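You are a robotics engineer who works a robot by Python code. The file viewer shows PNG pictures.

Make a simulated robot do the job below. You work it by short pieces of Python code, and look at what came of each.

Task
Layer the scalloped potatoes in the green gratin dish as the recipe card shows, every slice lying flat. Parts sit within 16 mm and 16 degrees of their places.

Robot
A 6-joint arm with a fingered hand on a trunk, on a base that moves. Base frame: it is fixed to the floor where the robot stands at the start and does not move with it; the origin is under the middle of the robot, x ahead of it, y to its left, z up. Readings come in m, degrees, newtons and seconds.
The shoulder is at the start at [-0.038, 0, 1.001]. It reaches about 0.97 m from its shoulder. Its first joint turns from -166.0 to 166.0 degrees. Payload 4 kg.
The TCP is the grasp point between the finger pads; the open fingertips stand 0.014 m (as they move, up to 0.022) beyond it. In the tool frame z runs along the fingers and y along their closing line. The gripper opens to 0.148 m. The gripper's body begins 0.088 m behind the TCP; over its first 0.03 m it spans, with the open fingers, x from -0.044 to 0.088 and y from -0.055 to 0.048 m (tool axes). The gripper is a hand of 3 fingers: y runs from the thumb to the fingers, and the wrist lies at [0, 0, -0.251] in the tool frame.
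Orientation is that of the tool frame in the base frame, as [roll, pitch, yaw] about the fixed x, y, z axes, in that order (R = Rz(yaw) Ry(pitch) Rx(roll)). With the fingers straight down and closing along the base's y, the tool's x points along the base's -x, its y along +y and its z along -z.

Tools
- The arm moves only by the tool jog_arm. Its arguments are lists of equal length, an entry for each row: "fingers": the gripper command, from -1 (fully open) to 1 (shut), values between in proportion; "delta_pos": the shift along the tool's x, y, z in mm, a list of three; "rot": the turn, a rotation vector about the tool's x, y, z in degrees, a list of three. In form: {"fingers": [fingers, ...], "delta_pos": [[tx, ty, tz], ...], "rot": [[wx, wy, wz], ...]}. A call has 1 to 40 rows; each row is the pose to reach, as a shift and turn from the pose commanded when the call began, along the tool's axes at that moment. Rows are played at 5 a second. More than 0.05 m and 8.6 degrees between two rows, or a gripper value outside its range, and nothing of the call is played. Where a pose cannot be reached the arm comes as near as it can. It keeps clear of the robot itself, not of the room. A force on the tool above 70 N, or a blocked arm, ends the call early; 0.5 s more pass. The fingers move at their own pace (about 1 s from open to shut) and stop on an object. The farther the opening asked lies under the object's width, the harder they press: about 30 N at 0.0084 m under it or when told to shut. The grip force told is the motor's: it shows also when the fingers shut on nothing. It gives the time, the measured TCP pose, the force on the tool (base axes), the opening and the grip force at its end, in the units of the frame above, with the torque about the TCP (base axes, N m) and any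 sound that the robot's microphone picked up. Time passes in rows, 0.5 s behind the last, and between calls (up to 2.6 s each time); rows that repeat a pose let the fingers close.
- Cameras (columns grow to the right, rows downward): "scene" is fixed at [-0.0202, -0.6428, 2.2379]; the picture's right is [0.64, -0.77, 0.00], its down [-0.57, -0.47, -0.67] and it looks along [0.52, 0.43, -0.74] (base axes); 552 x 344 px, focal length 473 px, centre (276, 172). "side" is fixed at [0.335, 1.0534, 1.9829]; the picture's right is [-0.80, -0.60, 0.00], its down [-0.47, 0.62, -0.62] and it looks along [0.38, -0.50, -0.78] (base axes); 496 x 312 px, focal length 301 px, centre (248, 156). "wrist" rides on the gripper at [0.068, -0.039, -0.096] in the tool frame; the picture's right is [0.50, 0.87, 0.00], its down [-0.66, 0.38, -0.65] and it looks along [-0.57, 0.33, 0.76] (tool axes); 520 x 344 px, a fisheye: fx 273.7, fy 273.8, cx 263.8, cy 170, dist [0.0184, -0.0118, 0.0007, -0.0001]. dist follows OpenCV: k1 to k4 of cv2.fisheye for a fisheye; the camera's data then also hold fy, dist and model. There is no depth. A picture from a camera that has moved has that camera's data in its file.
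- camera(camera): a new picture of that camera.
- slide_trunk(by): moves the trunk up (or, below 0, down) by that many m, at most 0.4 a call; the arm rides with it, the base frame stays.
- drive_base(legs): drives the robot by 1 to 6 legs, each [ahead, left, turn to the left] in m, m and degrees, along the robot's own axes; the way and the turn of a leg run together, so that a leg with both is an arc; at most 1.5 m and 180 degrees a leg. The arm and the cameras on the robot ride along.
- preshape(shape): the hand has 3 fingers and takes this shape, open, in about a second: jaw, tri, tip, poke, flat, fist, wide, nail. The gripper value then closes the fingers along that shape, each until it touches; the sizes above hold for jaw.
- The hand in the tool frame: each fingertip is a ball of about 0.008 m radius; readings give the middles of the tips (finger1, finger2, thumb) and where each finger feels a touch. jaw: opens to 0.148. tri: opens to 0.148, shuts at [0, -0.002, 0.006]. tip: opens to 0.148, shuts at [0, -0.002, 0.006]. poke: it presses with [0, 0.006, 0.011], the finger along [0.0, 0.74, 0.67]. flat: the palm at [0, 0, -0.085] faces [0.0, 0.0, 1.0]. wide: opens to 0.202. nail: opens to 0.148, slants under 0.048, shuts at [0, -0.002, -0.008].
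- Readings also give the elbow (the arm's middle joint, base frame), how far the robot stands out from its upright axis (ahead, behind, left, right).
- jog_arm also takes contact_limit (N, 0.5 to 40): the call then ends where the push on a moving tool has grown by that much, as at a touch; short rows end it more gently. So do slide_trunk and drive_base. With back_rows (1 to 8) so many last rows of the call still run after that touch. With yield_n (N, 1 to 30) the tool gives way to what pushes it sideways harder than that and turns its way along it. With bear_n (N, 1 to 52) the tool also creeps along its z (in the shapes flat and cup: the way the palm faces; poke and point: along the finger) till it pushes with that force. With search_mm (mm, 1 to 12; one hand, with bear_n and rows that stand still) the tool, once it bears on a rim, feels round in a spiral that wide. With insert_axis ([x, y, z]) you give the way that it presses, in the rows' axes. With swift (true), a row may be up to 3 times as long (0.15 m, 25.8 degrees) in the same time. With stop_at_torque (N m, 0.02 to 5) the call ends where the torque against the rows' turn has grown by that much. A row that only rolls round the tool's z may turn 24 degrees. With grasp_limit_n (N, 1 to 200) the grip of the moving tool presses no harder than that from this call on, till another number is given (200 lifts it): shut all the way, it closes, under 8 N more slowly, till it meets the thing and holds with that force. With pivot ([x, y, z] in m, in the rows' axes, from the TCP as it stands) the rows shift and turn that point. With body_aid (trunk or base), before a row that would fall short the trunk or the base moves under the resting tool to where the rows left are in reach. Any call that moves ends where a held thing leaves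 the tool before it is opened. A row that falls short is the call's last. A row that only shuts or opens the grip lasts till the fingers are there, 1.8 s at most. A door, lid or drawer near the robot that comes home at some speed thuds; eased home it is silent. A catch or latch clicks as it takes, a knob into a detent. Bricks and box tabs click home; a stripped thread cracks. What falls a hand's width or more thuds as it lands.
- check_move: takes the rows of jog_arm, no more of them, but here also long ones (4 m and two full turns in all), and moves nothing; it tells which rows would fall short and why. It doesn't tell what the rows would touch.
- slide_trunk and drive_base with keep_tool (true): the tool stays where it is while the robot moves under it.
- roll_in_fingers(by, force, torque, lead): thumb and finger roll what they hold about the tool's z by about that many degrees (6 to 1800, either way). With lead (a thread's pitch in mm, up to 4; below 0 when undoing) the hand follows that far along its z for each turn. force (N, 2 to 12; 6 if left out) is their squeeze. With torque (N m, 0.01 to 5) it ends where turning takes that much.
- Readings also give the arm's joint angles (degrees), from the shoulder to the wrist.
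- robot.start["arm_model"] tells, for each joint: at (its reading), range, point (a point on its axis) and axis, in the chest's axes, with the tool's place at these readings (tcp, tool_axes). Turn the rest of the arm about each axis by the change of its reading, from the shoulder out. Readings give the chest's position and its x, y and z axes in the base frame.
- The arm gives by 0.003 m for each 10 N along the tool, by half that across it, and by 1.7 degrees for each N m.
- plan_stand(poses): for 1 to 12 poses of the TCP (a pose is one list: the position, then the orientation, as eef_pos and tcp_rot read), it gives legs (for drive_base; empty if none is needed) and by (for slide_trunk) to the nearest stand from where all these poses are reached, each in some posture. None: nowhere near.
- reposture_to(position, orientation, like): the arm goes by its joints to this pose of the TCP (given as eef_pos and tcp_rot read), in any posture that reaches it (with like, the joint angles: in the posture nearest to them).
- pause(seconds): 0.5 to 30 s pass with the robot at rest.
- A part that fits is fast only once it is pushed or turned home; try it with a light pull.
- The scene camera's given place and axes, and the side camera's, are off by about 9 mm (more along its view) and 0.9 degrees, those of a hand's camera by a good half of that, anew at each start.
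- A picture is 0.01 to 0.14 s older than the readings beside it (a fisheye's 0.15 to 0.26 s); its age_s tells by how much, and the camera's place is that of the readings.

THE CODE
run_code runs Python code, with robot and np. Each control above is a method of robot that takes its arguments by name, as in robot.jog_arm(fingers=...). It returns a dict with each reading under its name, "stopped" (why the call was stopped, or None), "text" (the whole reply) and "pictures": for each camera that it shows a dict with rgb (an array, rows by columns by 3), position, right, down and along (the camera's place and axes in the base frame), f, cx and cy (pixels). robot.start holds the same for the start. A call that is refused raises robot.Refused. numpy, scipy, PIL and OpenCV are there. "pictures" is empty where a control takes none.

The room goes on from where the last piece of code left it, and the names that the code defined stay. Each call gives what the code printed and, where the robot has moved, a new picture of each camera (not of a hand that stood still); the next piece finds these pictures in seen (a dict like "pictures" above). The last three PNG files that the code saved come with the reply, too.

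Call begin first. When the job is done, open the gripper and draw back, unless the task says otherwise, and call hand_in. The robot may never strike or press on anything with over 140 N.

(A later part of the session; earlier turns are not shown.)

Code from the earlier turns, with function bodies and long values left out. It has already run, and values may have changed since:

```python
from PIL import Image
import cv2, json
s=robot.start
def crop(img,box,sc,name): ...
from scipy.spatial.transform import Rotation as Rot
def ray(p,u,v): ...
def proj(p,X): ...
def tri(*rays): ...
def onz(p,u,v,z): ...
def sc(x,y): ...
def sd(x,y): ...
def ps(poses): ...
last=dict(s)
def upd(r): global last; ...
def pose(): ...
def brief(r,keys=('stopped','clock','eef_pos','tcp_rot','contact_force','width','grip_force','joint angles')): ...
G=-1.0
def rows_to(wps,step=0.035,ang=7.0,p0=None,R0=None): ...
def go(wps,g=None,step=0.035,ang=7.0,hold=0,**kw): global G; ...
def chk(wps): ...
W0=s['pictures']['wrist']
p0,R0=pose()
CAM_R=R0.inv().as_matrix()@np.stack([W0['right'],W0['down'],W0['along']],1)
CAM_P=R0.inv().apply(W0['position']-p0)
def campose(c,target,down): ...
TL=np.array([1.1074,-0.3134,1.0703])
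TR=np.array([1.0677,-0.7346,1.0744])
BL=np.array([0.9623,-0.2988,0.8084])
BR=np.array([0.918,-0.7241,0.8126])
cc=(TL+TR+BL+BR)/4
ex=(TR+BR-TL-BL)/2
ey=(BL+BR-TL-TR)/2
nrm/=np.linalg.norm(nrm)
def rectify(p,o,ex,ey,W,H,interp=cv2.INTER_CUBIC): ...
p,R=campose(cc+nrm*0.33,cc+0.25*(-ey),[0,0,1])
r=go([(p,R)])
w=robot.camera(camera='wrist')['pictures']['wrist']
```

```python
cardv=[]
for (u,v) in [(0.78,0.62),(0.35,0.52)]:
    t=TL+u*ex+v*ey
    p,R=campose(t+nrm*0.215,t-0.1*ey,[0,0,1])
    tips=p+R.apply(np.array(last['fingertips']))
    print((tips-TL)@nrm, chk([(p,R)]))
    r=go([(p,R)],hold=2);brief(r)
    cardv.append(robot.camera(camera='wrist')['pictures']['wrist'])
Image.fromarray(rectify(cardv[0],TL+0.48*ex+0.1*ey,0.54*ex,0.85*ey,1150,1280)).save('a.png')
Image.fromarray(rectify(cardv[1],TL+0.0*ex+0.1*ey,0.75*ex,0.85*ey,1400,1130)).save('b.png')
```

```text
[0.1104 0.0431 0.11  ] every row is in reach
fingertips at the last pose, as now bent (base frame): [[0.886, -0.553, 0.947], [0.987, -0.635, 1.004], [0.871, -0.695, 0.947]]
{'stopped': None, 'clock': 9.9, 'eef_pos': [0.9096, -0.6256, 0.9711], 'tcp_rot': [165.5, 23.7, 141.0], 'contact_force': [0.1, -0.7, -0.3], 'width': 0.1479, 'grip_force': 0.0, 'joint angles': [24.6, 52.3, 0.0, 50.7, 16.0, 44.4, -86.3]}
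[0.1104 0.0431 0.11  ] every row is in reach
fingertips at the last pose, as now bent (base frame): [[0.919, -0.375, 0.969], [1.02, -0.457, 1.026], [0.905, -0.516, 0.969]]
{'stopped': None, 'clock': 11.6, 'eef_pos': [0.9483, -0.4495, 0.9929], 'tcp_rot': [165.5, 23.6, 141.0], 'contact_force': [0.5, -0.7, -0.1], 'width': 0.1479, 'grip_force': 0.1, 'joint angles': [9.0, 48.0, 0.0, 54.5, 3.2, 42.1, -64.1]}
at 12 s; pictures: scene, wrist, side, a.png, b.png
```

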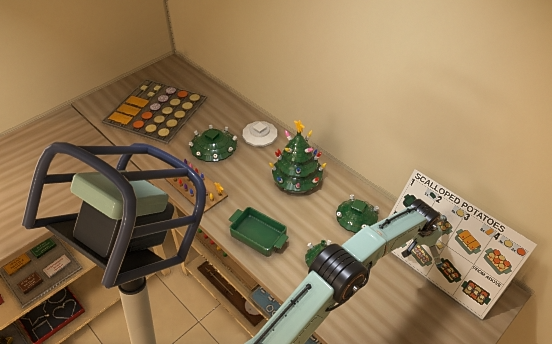

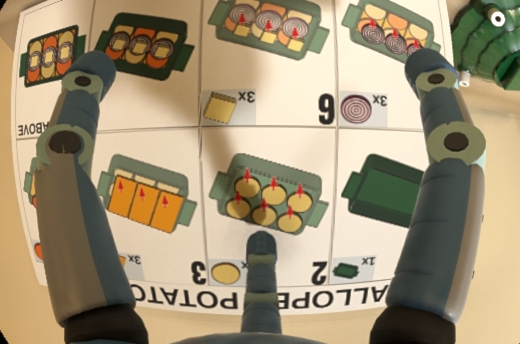

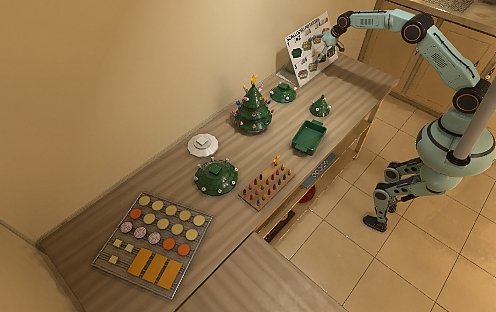

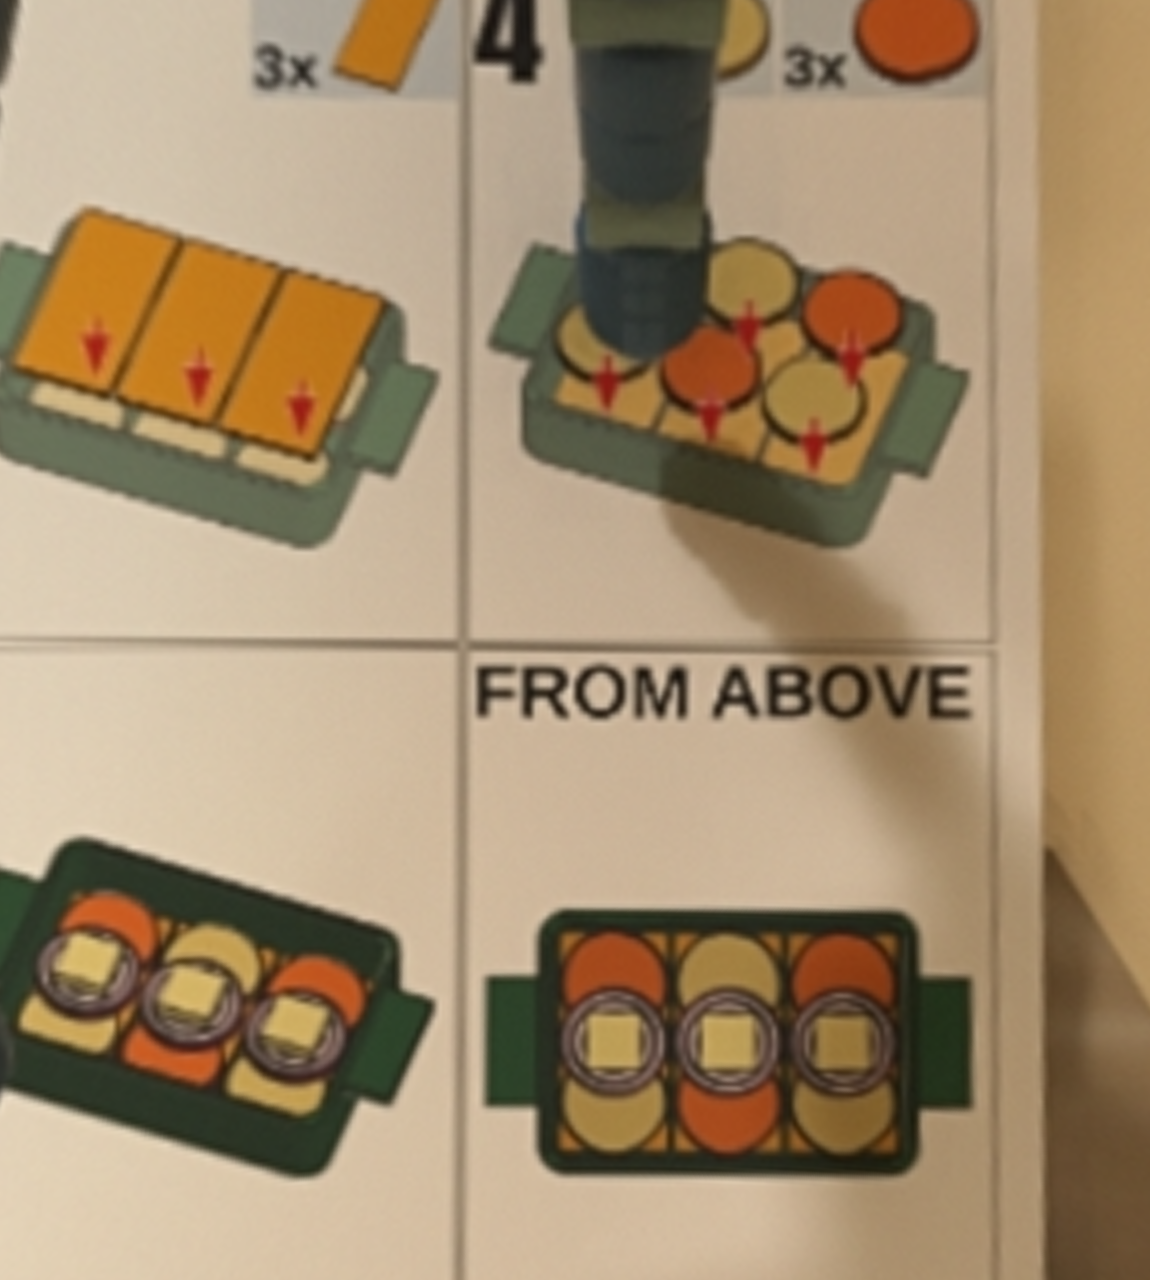

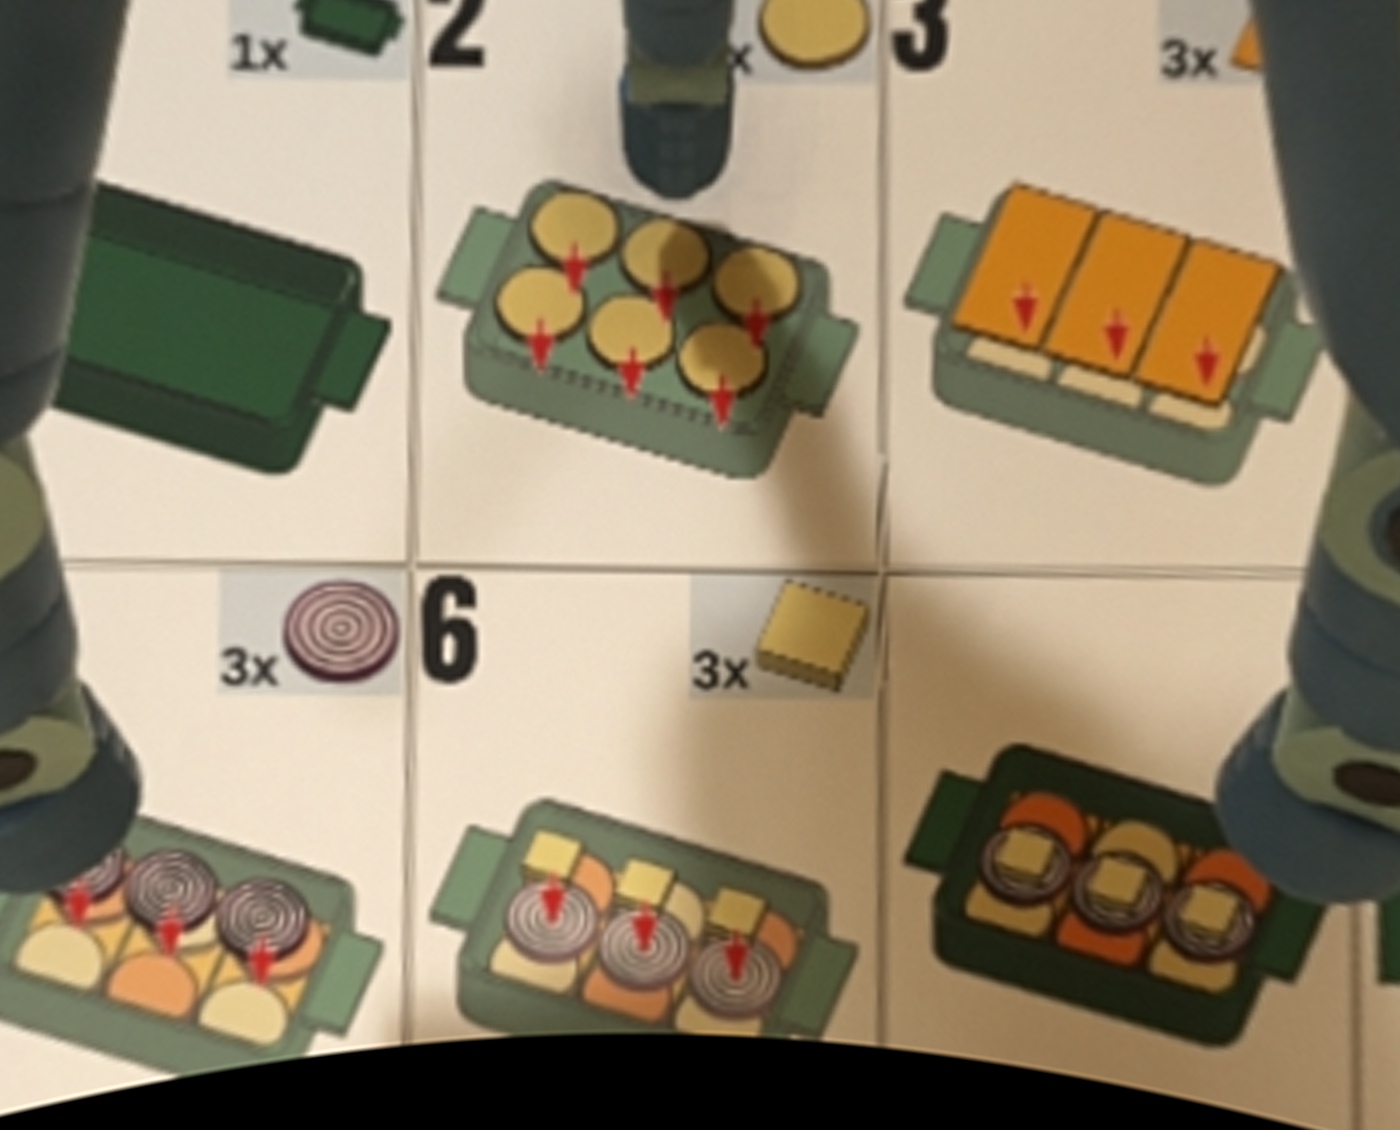

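```python
def Rdown(yaw): return Rot.from_euler('xyz',[180,0,yaw],degrees=True)
r=go([([0.8,-0.42,1.1],None),([0.62,-0.33,1.15],Rdown(180))]);brief(r)
r=upd(robot.drive_base(legs=[[0.0,0.36,0]]));print(r['text'])
dishv=[]
for c,dn in [([0.68,0.03,1.12],[1,0,0]),([0.58,-0.04,1.08],[1,0.5,0]),([0.62,0.12,1.10],[1,-0.3,0])]:
    p,R=campose(np.array(c),[0.75,0.035,0.80],dn)
    tips=p+R.apply(np.array(last['fingertips']))
    print(p,R.as_euler('xyz',degrees=True),chk([(p,R)]))
```

```text
{'stopped': None, 'clock': 14.7, 'eef_pos': [0.6162, -0.3279, 1.1523], 'tcp_rot': [179.7, 0.5, -179.8], 'contact_force': [-0.3, 0.3, -0.3], 'width': 0.1479, 'grip_force': 0.0, 'joint angles': [-1.2, 2.2, 0.0, 99.4, 0.2, 70.0, -88.8]}
clock: 18.7
eef_pos: [0.614, 0.0346, 1.1522]
tcp_rot: [179.7, 0.4, -179.7]
contact_force: [0.0, -0.7, -0.1]
wrist_torque: [0.05, 0.01, -0.02]
width: 0.1479
grip_force: 0.0
shape: jaw
fingertips: [[0.0707, 0.0406, 0.0051], [-0.0706, 0.0411, 0.0058], [0.0007, -0.0819, 0.0057]]
joint angles: [-1.1, 2.4, 0.0, 99.2, 0.3, 70.1, -88.9]
elbow: [0.2717, 0.0269, 1.4829]
trunk travel left (down, up): [-0.27, 0.047]
robot x, y, heading: [0.1948, 0.0221, 0.9]
stands out: [0.501, 0.281, 0.33, 0.26]
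chest position: [0.1395, 0.0225, 1.124]
chest axes: [[0.9905, 0.0081, -0.1372], [-0.0082, 1.0, -0.0003], [0.1372, 0.0014, 0.9905]]
[0.7034 0.0322 0.9988] [-165.6412  -24.9672  146.9894] every row is in reach
fingertips at the last pose, as now bent (base frame): [[0.664, 0.104, 1.014], [0.772, 0.034, 0.954], [0.664, -0.038, 1.011]]
[ 0.6401 -0.0133  0.9755] [-174.7632   -5.4828  176.1647] every row is in reach
fingertips at the last pose, as now bent (base frame): [[0.571, 0.032, 0.972], [0.712, 0.023, 0.959], [0.635, -0.095, 0.976]]
[0.6649 0.0899 0.989 ] [-165.3144   -8.3747  131.102 ] every row is in reach
fingertips at the last pose, as now bent (base frame): [[0.646, 0.17, 0.983], [0.738, 0.065, 0.962], [0.605, 0.036, 1.003]]
at 19 s; pictures: scene, wrist, side
```

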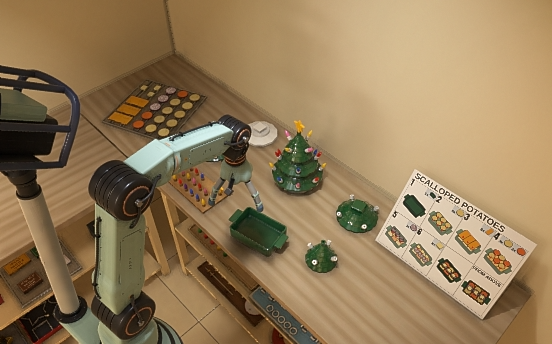

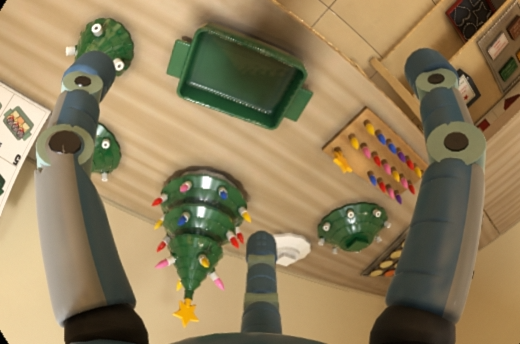

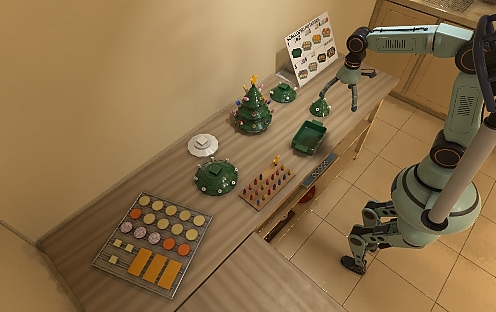

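```python
def wcam():
    return robot.camera(camera='wrist')['pictures']['wrist']
dishv=[wcam()]
for c,dn in [([0.68,0.03,1.12],[1,0,0]),([0.58,-0.04,1.08],[1,0.5,0]),([0.62,0.12,1.10],[1,-0.3,0])]:
    p,R=campose(np.array(c),[0.75,0.035,0.80],dn)
    r=go([(p,R)],hold=3);brief(r);print(p)
    upd(robot.pause(seconds=0.5))
    dishv.append(wcam())
def top(p,c,z,half=0.15,N=600,hy=None):
    # top view: up = +x, right = -y
    hy=hy or half
    return rectify(p,np.array([c[0]+half,c[1]+hy,z]),np.array([0,-2*hy,0]),np.array([-2*half,0,0]),int(N*hy/half),N)
Image.fromarray(np.vstack([np.hstack([top(v,(0.70,0.035),0.845) for v in dishv[i:i+2]]) for i in (0,2)])).save('a.png')
```

```text
{'stopped': None, 'clock': 20.7, 'eef_pos': [0.7026, 0.0314, 0.9984], 'tcp_rot': [-165.8, -25.2, 147.0], 'contact_force': [0.0, -0.3, -0.4], 'width': 0.1479, 'grip_force': 0.1, 'joint angles': [0.0, 44.4, 0.0, 60.6, 1.2, 95.6, -60.0]}
[0.7034 0.0322 0.9988]
{'stopped': None, 'clock': 23.0, 'eef_pos': [0.6393, -0.0092, 0.9768], 'tcp_rot': [-174.6, -5.5, 176.1], 'contact_force': [-0.4, -0.6, 0.4], 'width': 0.1479, 'grip_force': 0.1, 'joint angles': [1.7, 21.0, 0.0, 103.4, -6.1, 53.6, -83.6]}
[ 0.6401 -0.0133  0.9755]
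{'stopped': None, 'clock': 25.5, 'eef_pos': [0.6671, 0.0875, 0.9866], 'tcp_rot': [-165.5, -8.3, 131.4], 'contact_force': [-0.2, 0.3, 0.6], 'width': 0.1479, 'grip_force': 0.0, 'joint angles': [-7.9, 31.3, 0.0, 84.5, -2.2, 73.2, -33.1]}
[0.6649 0.0899 0.989 ]
at 26 s; pictures: scene, wrist, side, a.png
```

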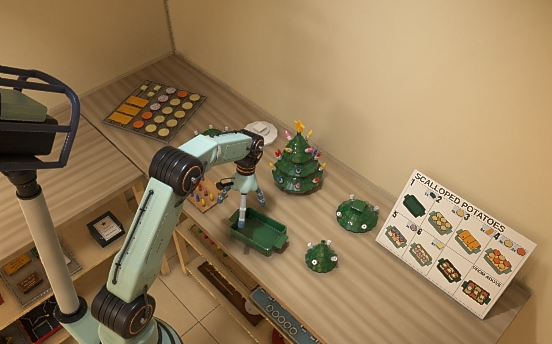

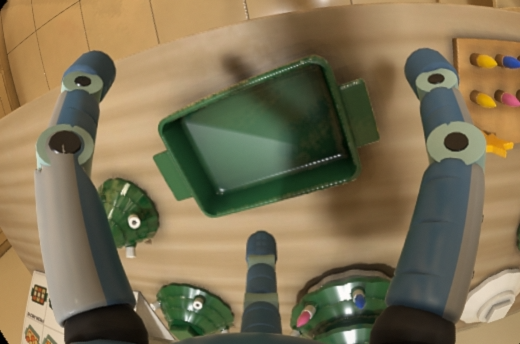

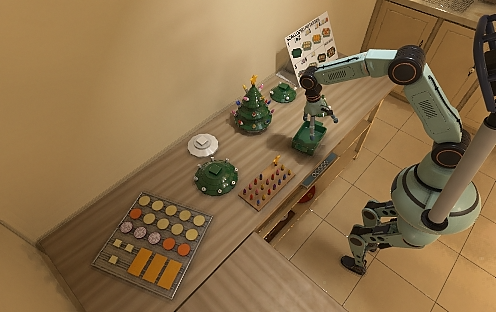

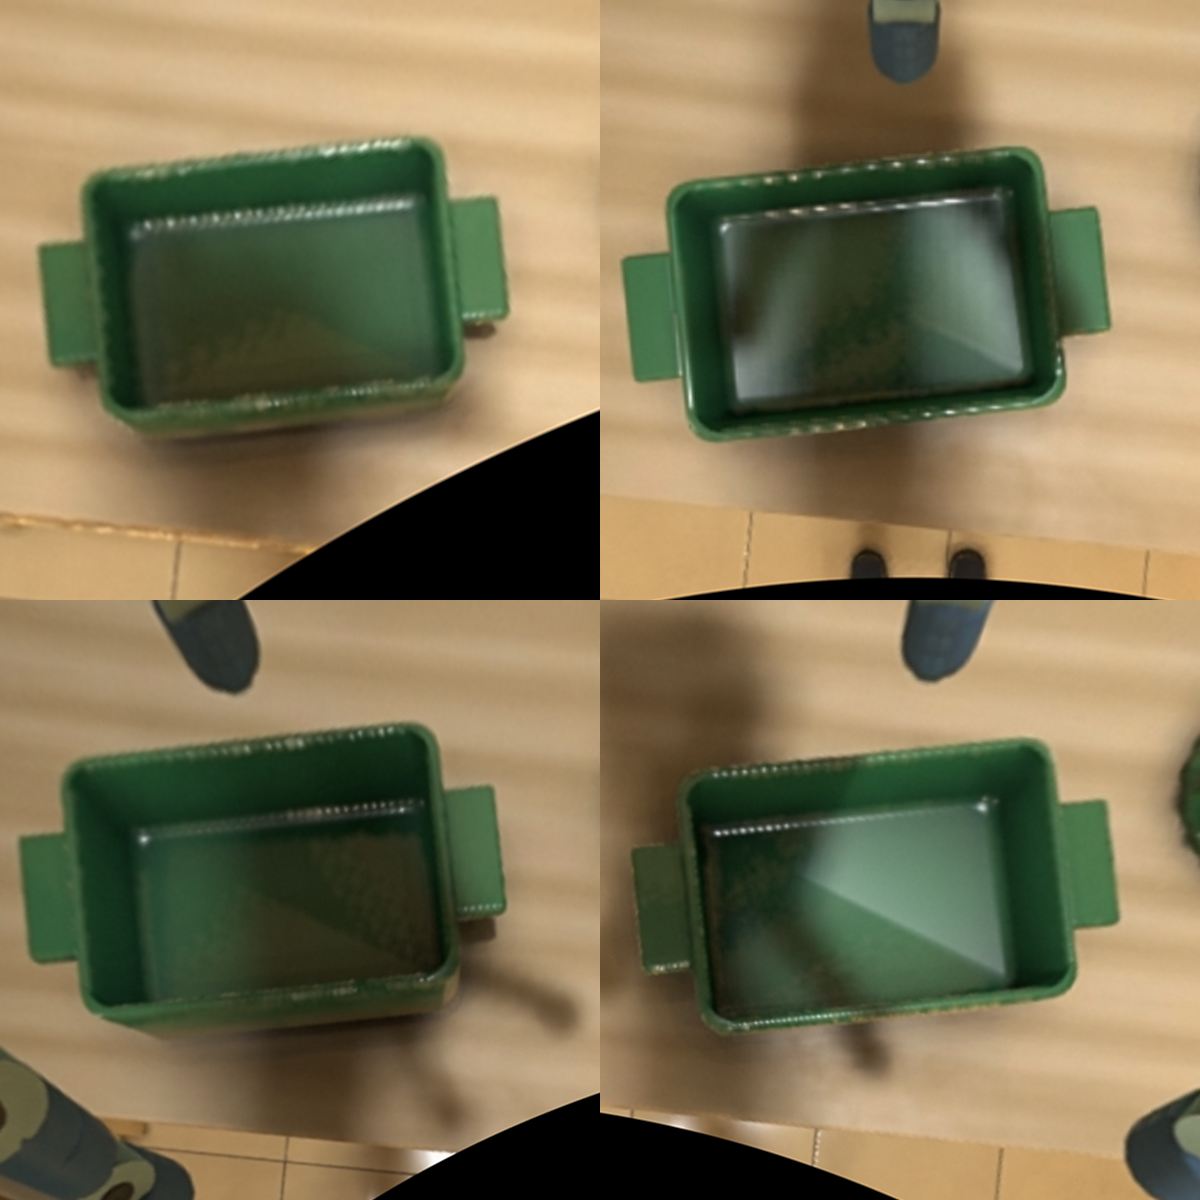

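```python
from scipy.optimize import least_squares
def top2pix(p,c,z,u,v,half=0.15,N=600):
    X=np.array([c[0]+half-v*2*half/N,c[1]+half-u*2*half/N,z]);return proj(p,X)[0]
obs=[[(39,245),(51,366),(497,196),(509,318)],[(22,257),(35,382),(498,206),(511,330)],[(19,237),(33,363),(493,185),(507,312)],[(31,248),(44,374),(506,199),(520,323)]]
dpx=[[top2pix(v,(0.70,0.035),0.845,*o) for o in ob] for v,ob in zip(dishv,obs)]
for j in range(4):
    print(*tri(*[ray(v,*dpx[i][j]) for i,v in enumerate(dishv)]))
w=dishv[-1]
tipsW=np.array(last['fingertips']);pp,RR=pose()
uv=proj(w,pp+RR.apply(tipsW));print(uv)
im=cv2.resize(w['rgb'],None,fx=3,fy=3,interpolation=cv2.INTER_CUBIC)
for (u,v),t in zip(uv,tipsW):
    d=np.linalg.norm(t-CAM_P);cv2.circle(im,(int(u*3),int(v*3)),int(3*273.7*0.008/d),(255,0,0),1)
Image.fromarray(im).save('a.png')
```

```text
[0.7209 0.164  0.8588] 0.004177955995743787
[0.6618 0.1579 0.8589] 0.004010331487319834
[ 0.7449 -0.0601  0.8582] 0.0020194467463078465
[ 0.6858 -0.0663  0.8582] 0.0015940176107277293
[[425.0631  82.5757]
 [263.5366 249.9474]
 [100.3276  81.5443]]
at 26 s; pictures: a.png
```

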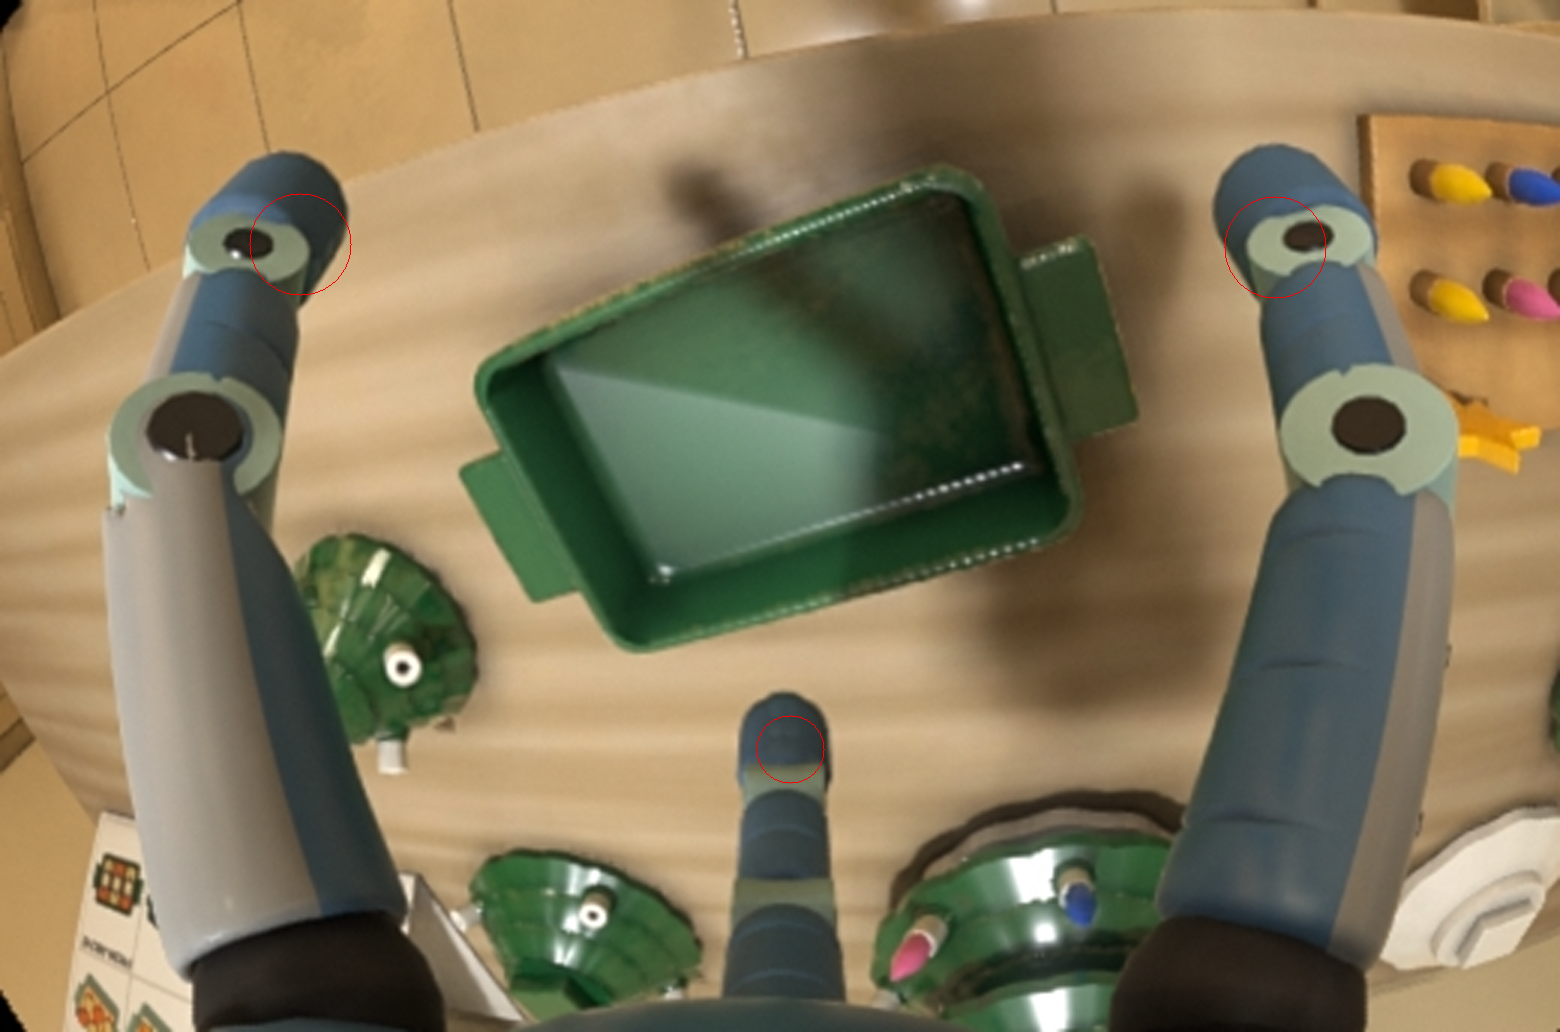

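```python
r=go([([0.62,0.03,1.15],Rdown(180))]);brief(r)
r=upd(robot.drive_base(legs=[[0.05,0.22,0],[0,0,44]]));print(r['text'])
a=robot.camera(camera='side')['pictures']['side'];b=robot.camera(camera='scene')['pictures']['scene']
crop(a['rgb'],(230,80,496,312),5,'a.png');crop(b['rgb'],(0,110,260,344),5,'b.png')
```

```text
{'stopped': None, 'clock': 28.1, 'eef_pos': [0.6178, 0.0312, 1.1517], 'tcp_rot': [-179.9, 0.0, 179.9], 'contact_force': [0.2, -0.1, 0.6], 'width': 0.1479, 'grip_force': 0.1, 'joint angles': [-0.8, 3.1, 0.0, 98.4, -0.2, 70.7, -88.5]}
clock: 32.4
eef_pos: [0.5434, 0.5339, 1.1507]
tcp_rot: [-179.8, 0.0, -136.5]
contact_force: [0.0, -0.9, -0.3]
wrist_torque: [0.0, -0.03, -0.04]
width: 0.1479
grip_force: 0.0
shape: jaw
fingertips: [[0.0707, 0.0406, 0.0051], [-0.0706, 0.0411, 0.0058], [0.0007, -0.0819, 0.0057]]
joint angles: [-0.8, 3.2, 0.0, 98.3, -0.3, 70.8, -88.3]
elbow: [0.3027, 0.2921, 1.4801]
trunk travel left (down, up): [-0.27, 0.047]
robot x, y, heading: [0.2441, 0.2377, 44.0]
stands out: [0.505, 0.281, 0.329, 0.26]
chest position: [0.2054, 0.1983, 1.1245]
chest axes: [[0.7103, 0.6904, -0.1371], [-0.697, 0.7171, 0.0001], [0.0984, 0.0955, 0.9906]]
at 32 s; pictures: scene, wrist, side, a.png, b.png
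```

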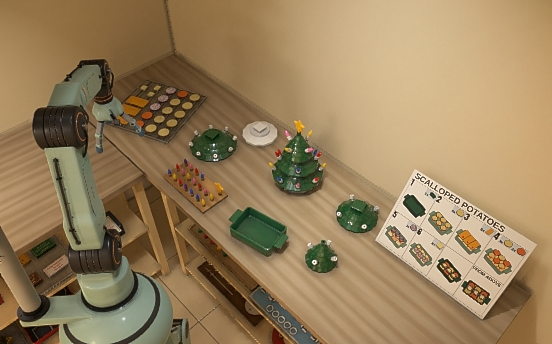

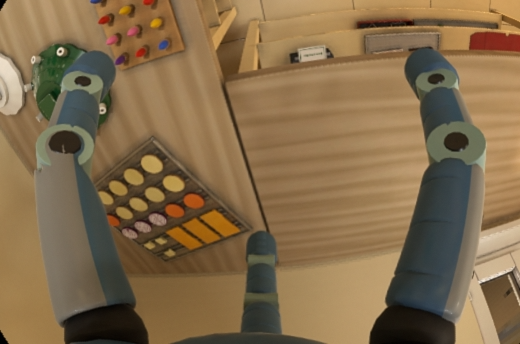

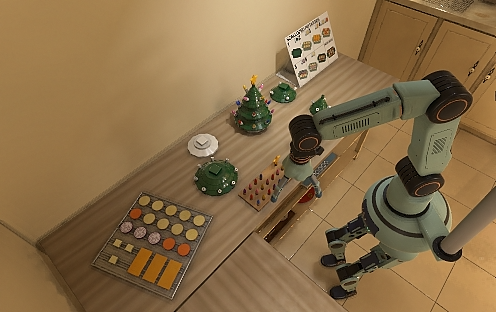

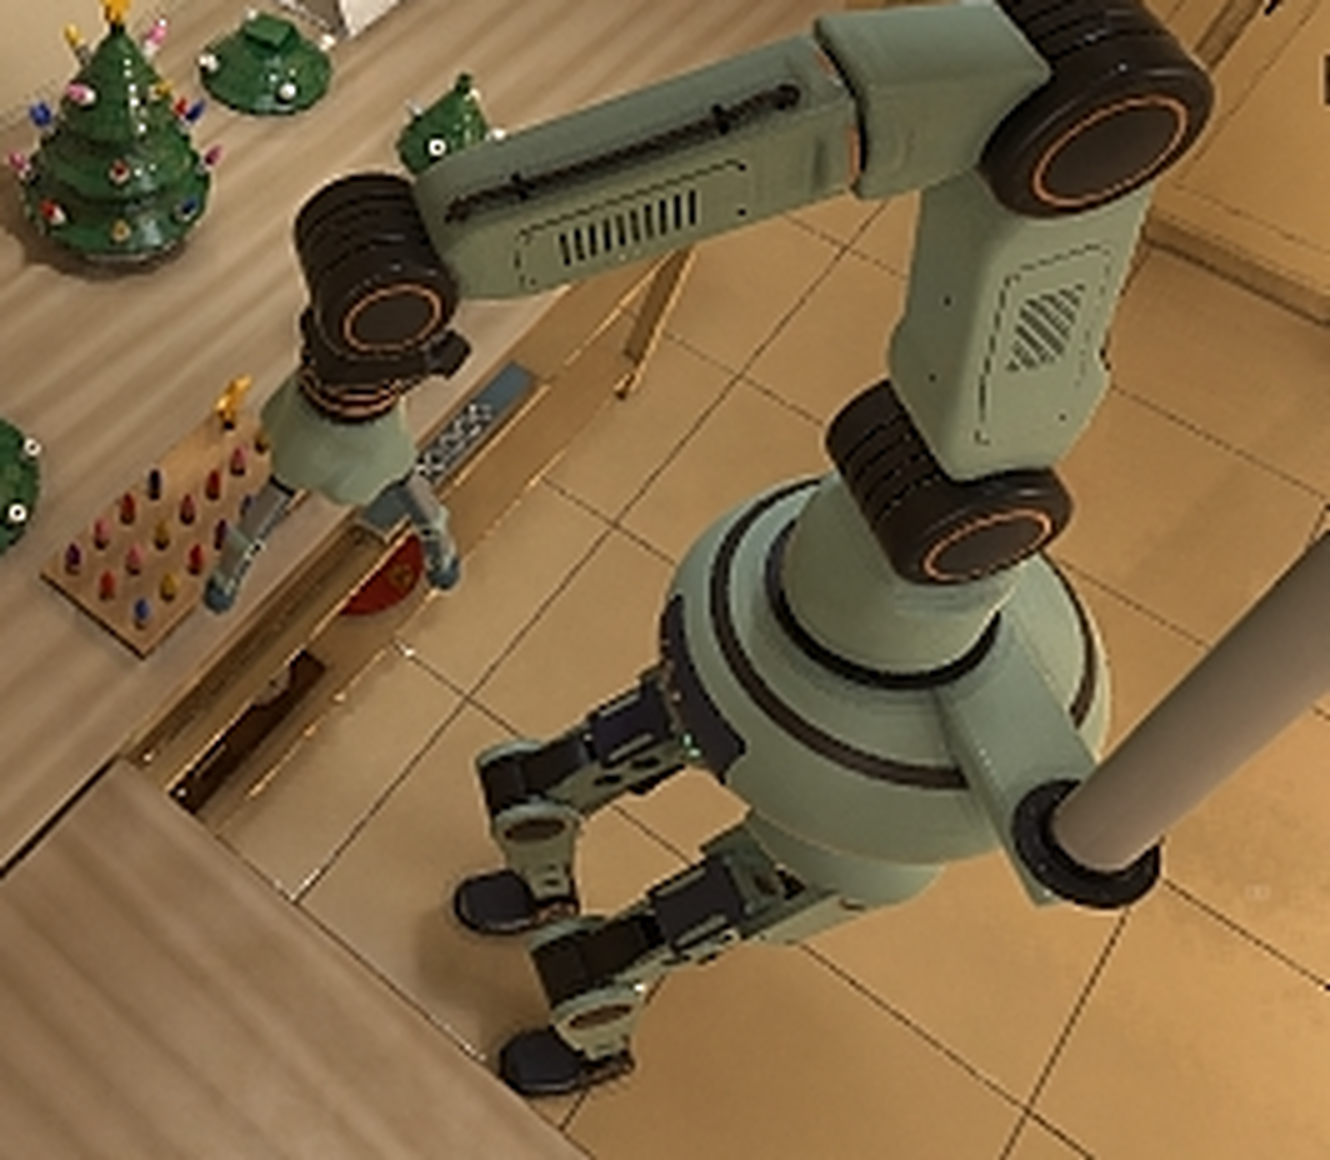

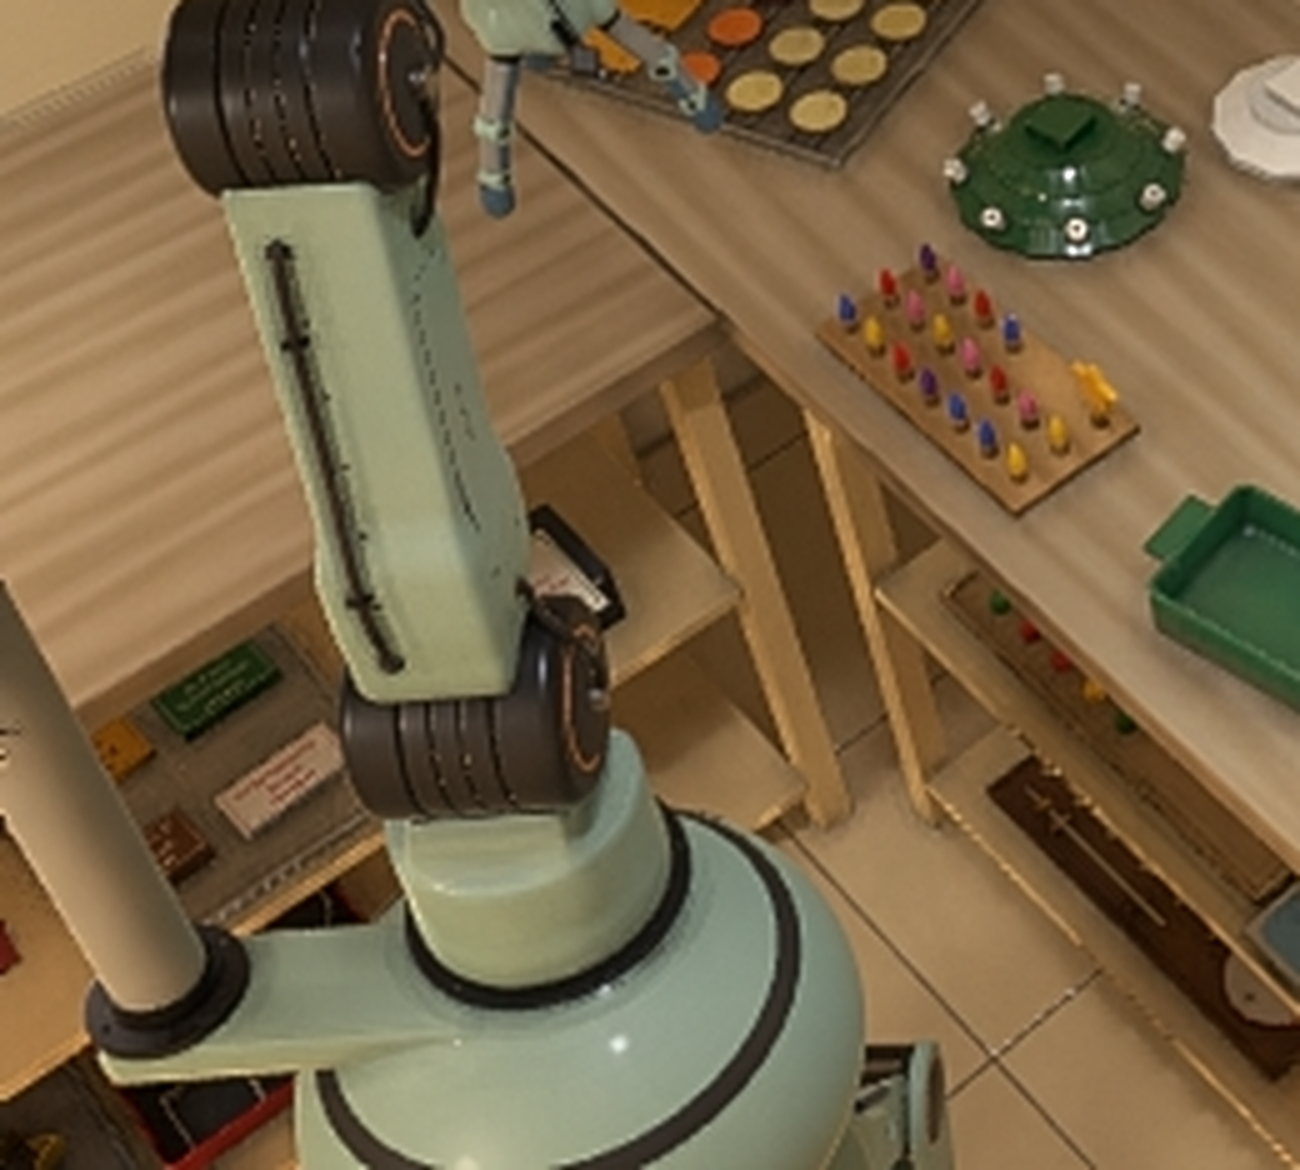

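```python
bx,by_,bh=last['robot x, y, heading']
def torob(X):
    d=np.array(X)-[bx,by_,0];return Rot.from_euler('z',-bh,degrees=True).apply(d)
A=lambda x,y:(230+x/5,80+y/5);B=lambda x,y:(x/5,110+y/5)
X,e=tri(ray(a,*A(510,745)),ray(b,*B(932,1045)));print('kneeR',X,e,torob(X))
for z in (0.3,0.35,0.4):
    print(z,[torob(onz(a,*A(*q),z)) for q in [(478,765),(530,940),(555,1000),(590,1015)]])
print('feet',[torob(onz(a,*A(*q),0.02)) for q in [(455,900),(500,1065),(520,1090)]])
X,e=tri(ray(a,*A(888,675)),ray(b,*B(580,1030)));print('ball',X,e,torob(X),np.linalg.norm(X-a['position'])*224/5/300.8,np.linalg.norm(X-b['position'])*284/5/472.6)
X,e=tri(ray(a,*A(1045,900)),ray(b,*B(105,1080)));print('bracket',X,e,torob(X))
print('legs at floor',[onz(b,*B(*q),0.0) for q in [(825,828),(930,828)]])
w=seen['wrist']
for n,q,u in [('shelf top corner side',(742,592),(257,47)),]:
    print(n,[onz(b,*B(*q),z) for z in (0.35,0.4,0.45,0.5)])
print([onz(b,*B(877,592),z) for z in (0.35,0.4,0.45,0.5)])
print('corner',onz(w,224,80,0.8),onz(w,400,55,0.8),onz(w,205,10,0.8))
Image.fromarray(top(w,(0.75,0.7),0.805,0.5,1000)).save('a.png')
```

```text
kneeR [0.3999 0.1855 0.4022] 0.0010526273093607904 [ 0.0758 -0.1457  0.4022]
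0.3 [array([ 0.0844, -0.1679,  0.3   ]), array([0.0847, 0.0383, 0.3   ]), array([0.0771, 0.1034, 0.3   ]), array([0.0447, 0.1228, 0.3   ])]
0.35 [array([ 0.1007, -0.1474,  0.35  ]), array([0.1009, 0.0527, 0.35  ]), array([0.0936, 0.1158, 0.35  ]), array([0.0621, 0.1347, 0.35  ])]
0.4 [array([ 0.1169, -0.1268,  0.4   ]), array([0.1172, 0.0672, 0.4   ]), array([0.1101, 0.1283, 0.4   ]), array([0.0796, 0.1466, 0.4   ])]
feet [array([ 0.0755, -0.1042,  0.02  ]), array([0.0754, 0.0996, 0.02  ]), array([0.0595, 0.1301, 0.02  ])]
ball [0.1617 0.1703 0.8318] 0.005781221700066619 [-0.1061  0.0088  0.8318] 0.2176220840233697 0.19643954723823884
bracket [-0.016   0.3246  0.882 ] 0.025662783424402088 [-0.1267  0.2432  0.882 ]
legs at floor [array([0.5875, 0.6344, 0.    ]), array([0.6592, 0.5484, 0.    ])]
shelf top corner side [array([0.6133, 0.6938, 0.35  ]), array([0.5965, 0.6584, 0.4   ]), array([0.5798, 0.623 , 0.45  ]), array([0.563 , 0.5876, 0.5   ])]
[array([0.6974, 0.5928, 0.35  ]), array([0.6784, 0.5601, 0.4   ]), array([0.6594, 0.5274, 0.45  ]), array([0.6404, 0.4947, 0.5   ])]
corner [0.6377 0.6104 0.8   ] [0.324  0.6396 0.8   ] [0.6244 0.4846 0.8   ]
at 32 s; pictures: a.png
```

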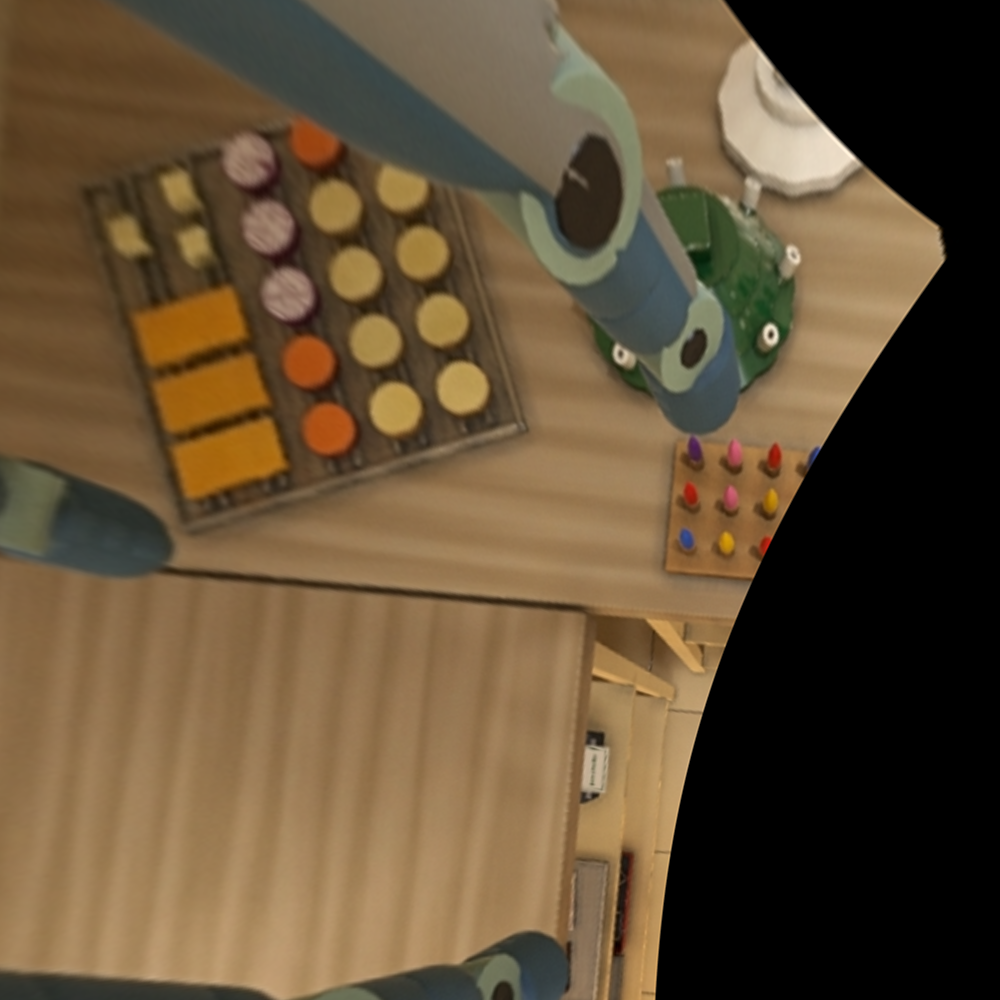

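```python
CORN=np.array([0.635,0.61]);BIS=39.7
def drive_to(x,y,h,**kw):
    bx,by,bh=last['robot x, y, heading']
    d=Rot.from_euler('z',-bh,degrees=True).apply([x-bx,y-by,0])
    legs=[]
    dh=h-bh
    if abs(dh)>0.7:
        legs.append([0,0,float(dh)]); d=Rot.from_euler('z',-h,degrees=True).apply([x-bx,y-by,0])
    legs.append([float(d[0]),float(d[1]),0])
    r=upd(robot.drive_base(legs=legs,**kw));print(r['stopped'],r['robot x, y, heading'],r['eef_pos']);return r
ub=np.array([np.cos(np.radians(BIS)),np.sin(np.radians(BIS))])
r=upd(robot.slide_trunk(by=0.03));print(r['chest position'],r['trunk travel left (down, up)'])
r=drive_to(*(CORN-0.33*ub),BIS);print(r['text'])
a=robot.camera(camera='side')['pictures']['side'];b=robot.camera(camera='scene')['pictures']['scene']
crop(a['rgb'],(200,100,440,312),5,'a.png');crop(b['rgb'],(0,110,260,344),5,'b.png')
```

```text
[0.2137, 0.2044, 1.1549] [-0.3, 0.017]
None [0.3809, 0.3975, 39.8] [0.7002, 0.67, 1.1819]
clock: 35.9
eef_pos: [0.7002, 0.67, 1.1819]
tcp_rot: [-179.8, 0.0, -141.0]
contact_force: [-0.8, 0.8, -1.2]
wrist_torque: [-0.07, 0.03, 0.0]
width: 0.1479
grip_force: 0.1
shape: jaw
fingertips: [[0.0707, 0.0406, 0.0051], [-0.0706, 0.0411, 0.0058], [0.0007, -0.0819, 0.0057]]
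joint angles: [-0.8, 3.7, 0.0, 100.8, -0.2, 69.8, -88.4]
elbow: [0.4416, 0.4514, 1.5142]
trunk travel left (down, up): [-0.3, 0.017]
robot x, y, heading: [0.3809, 0.3975, 39.8]
stands out: [0.506, 0.26, 0.329, 0.26]
chest position: [0.344, 0.3673, 1.1547]
chest axes: [[0.765, 0.6362, -0.1001], [-0.6394, 0.7688, 0.0], [0.077, 0.064, 0.995]]
at 36 s; pictures: scene, wrist, side, a.png, b.png
```

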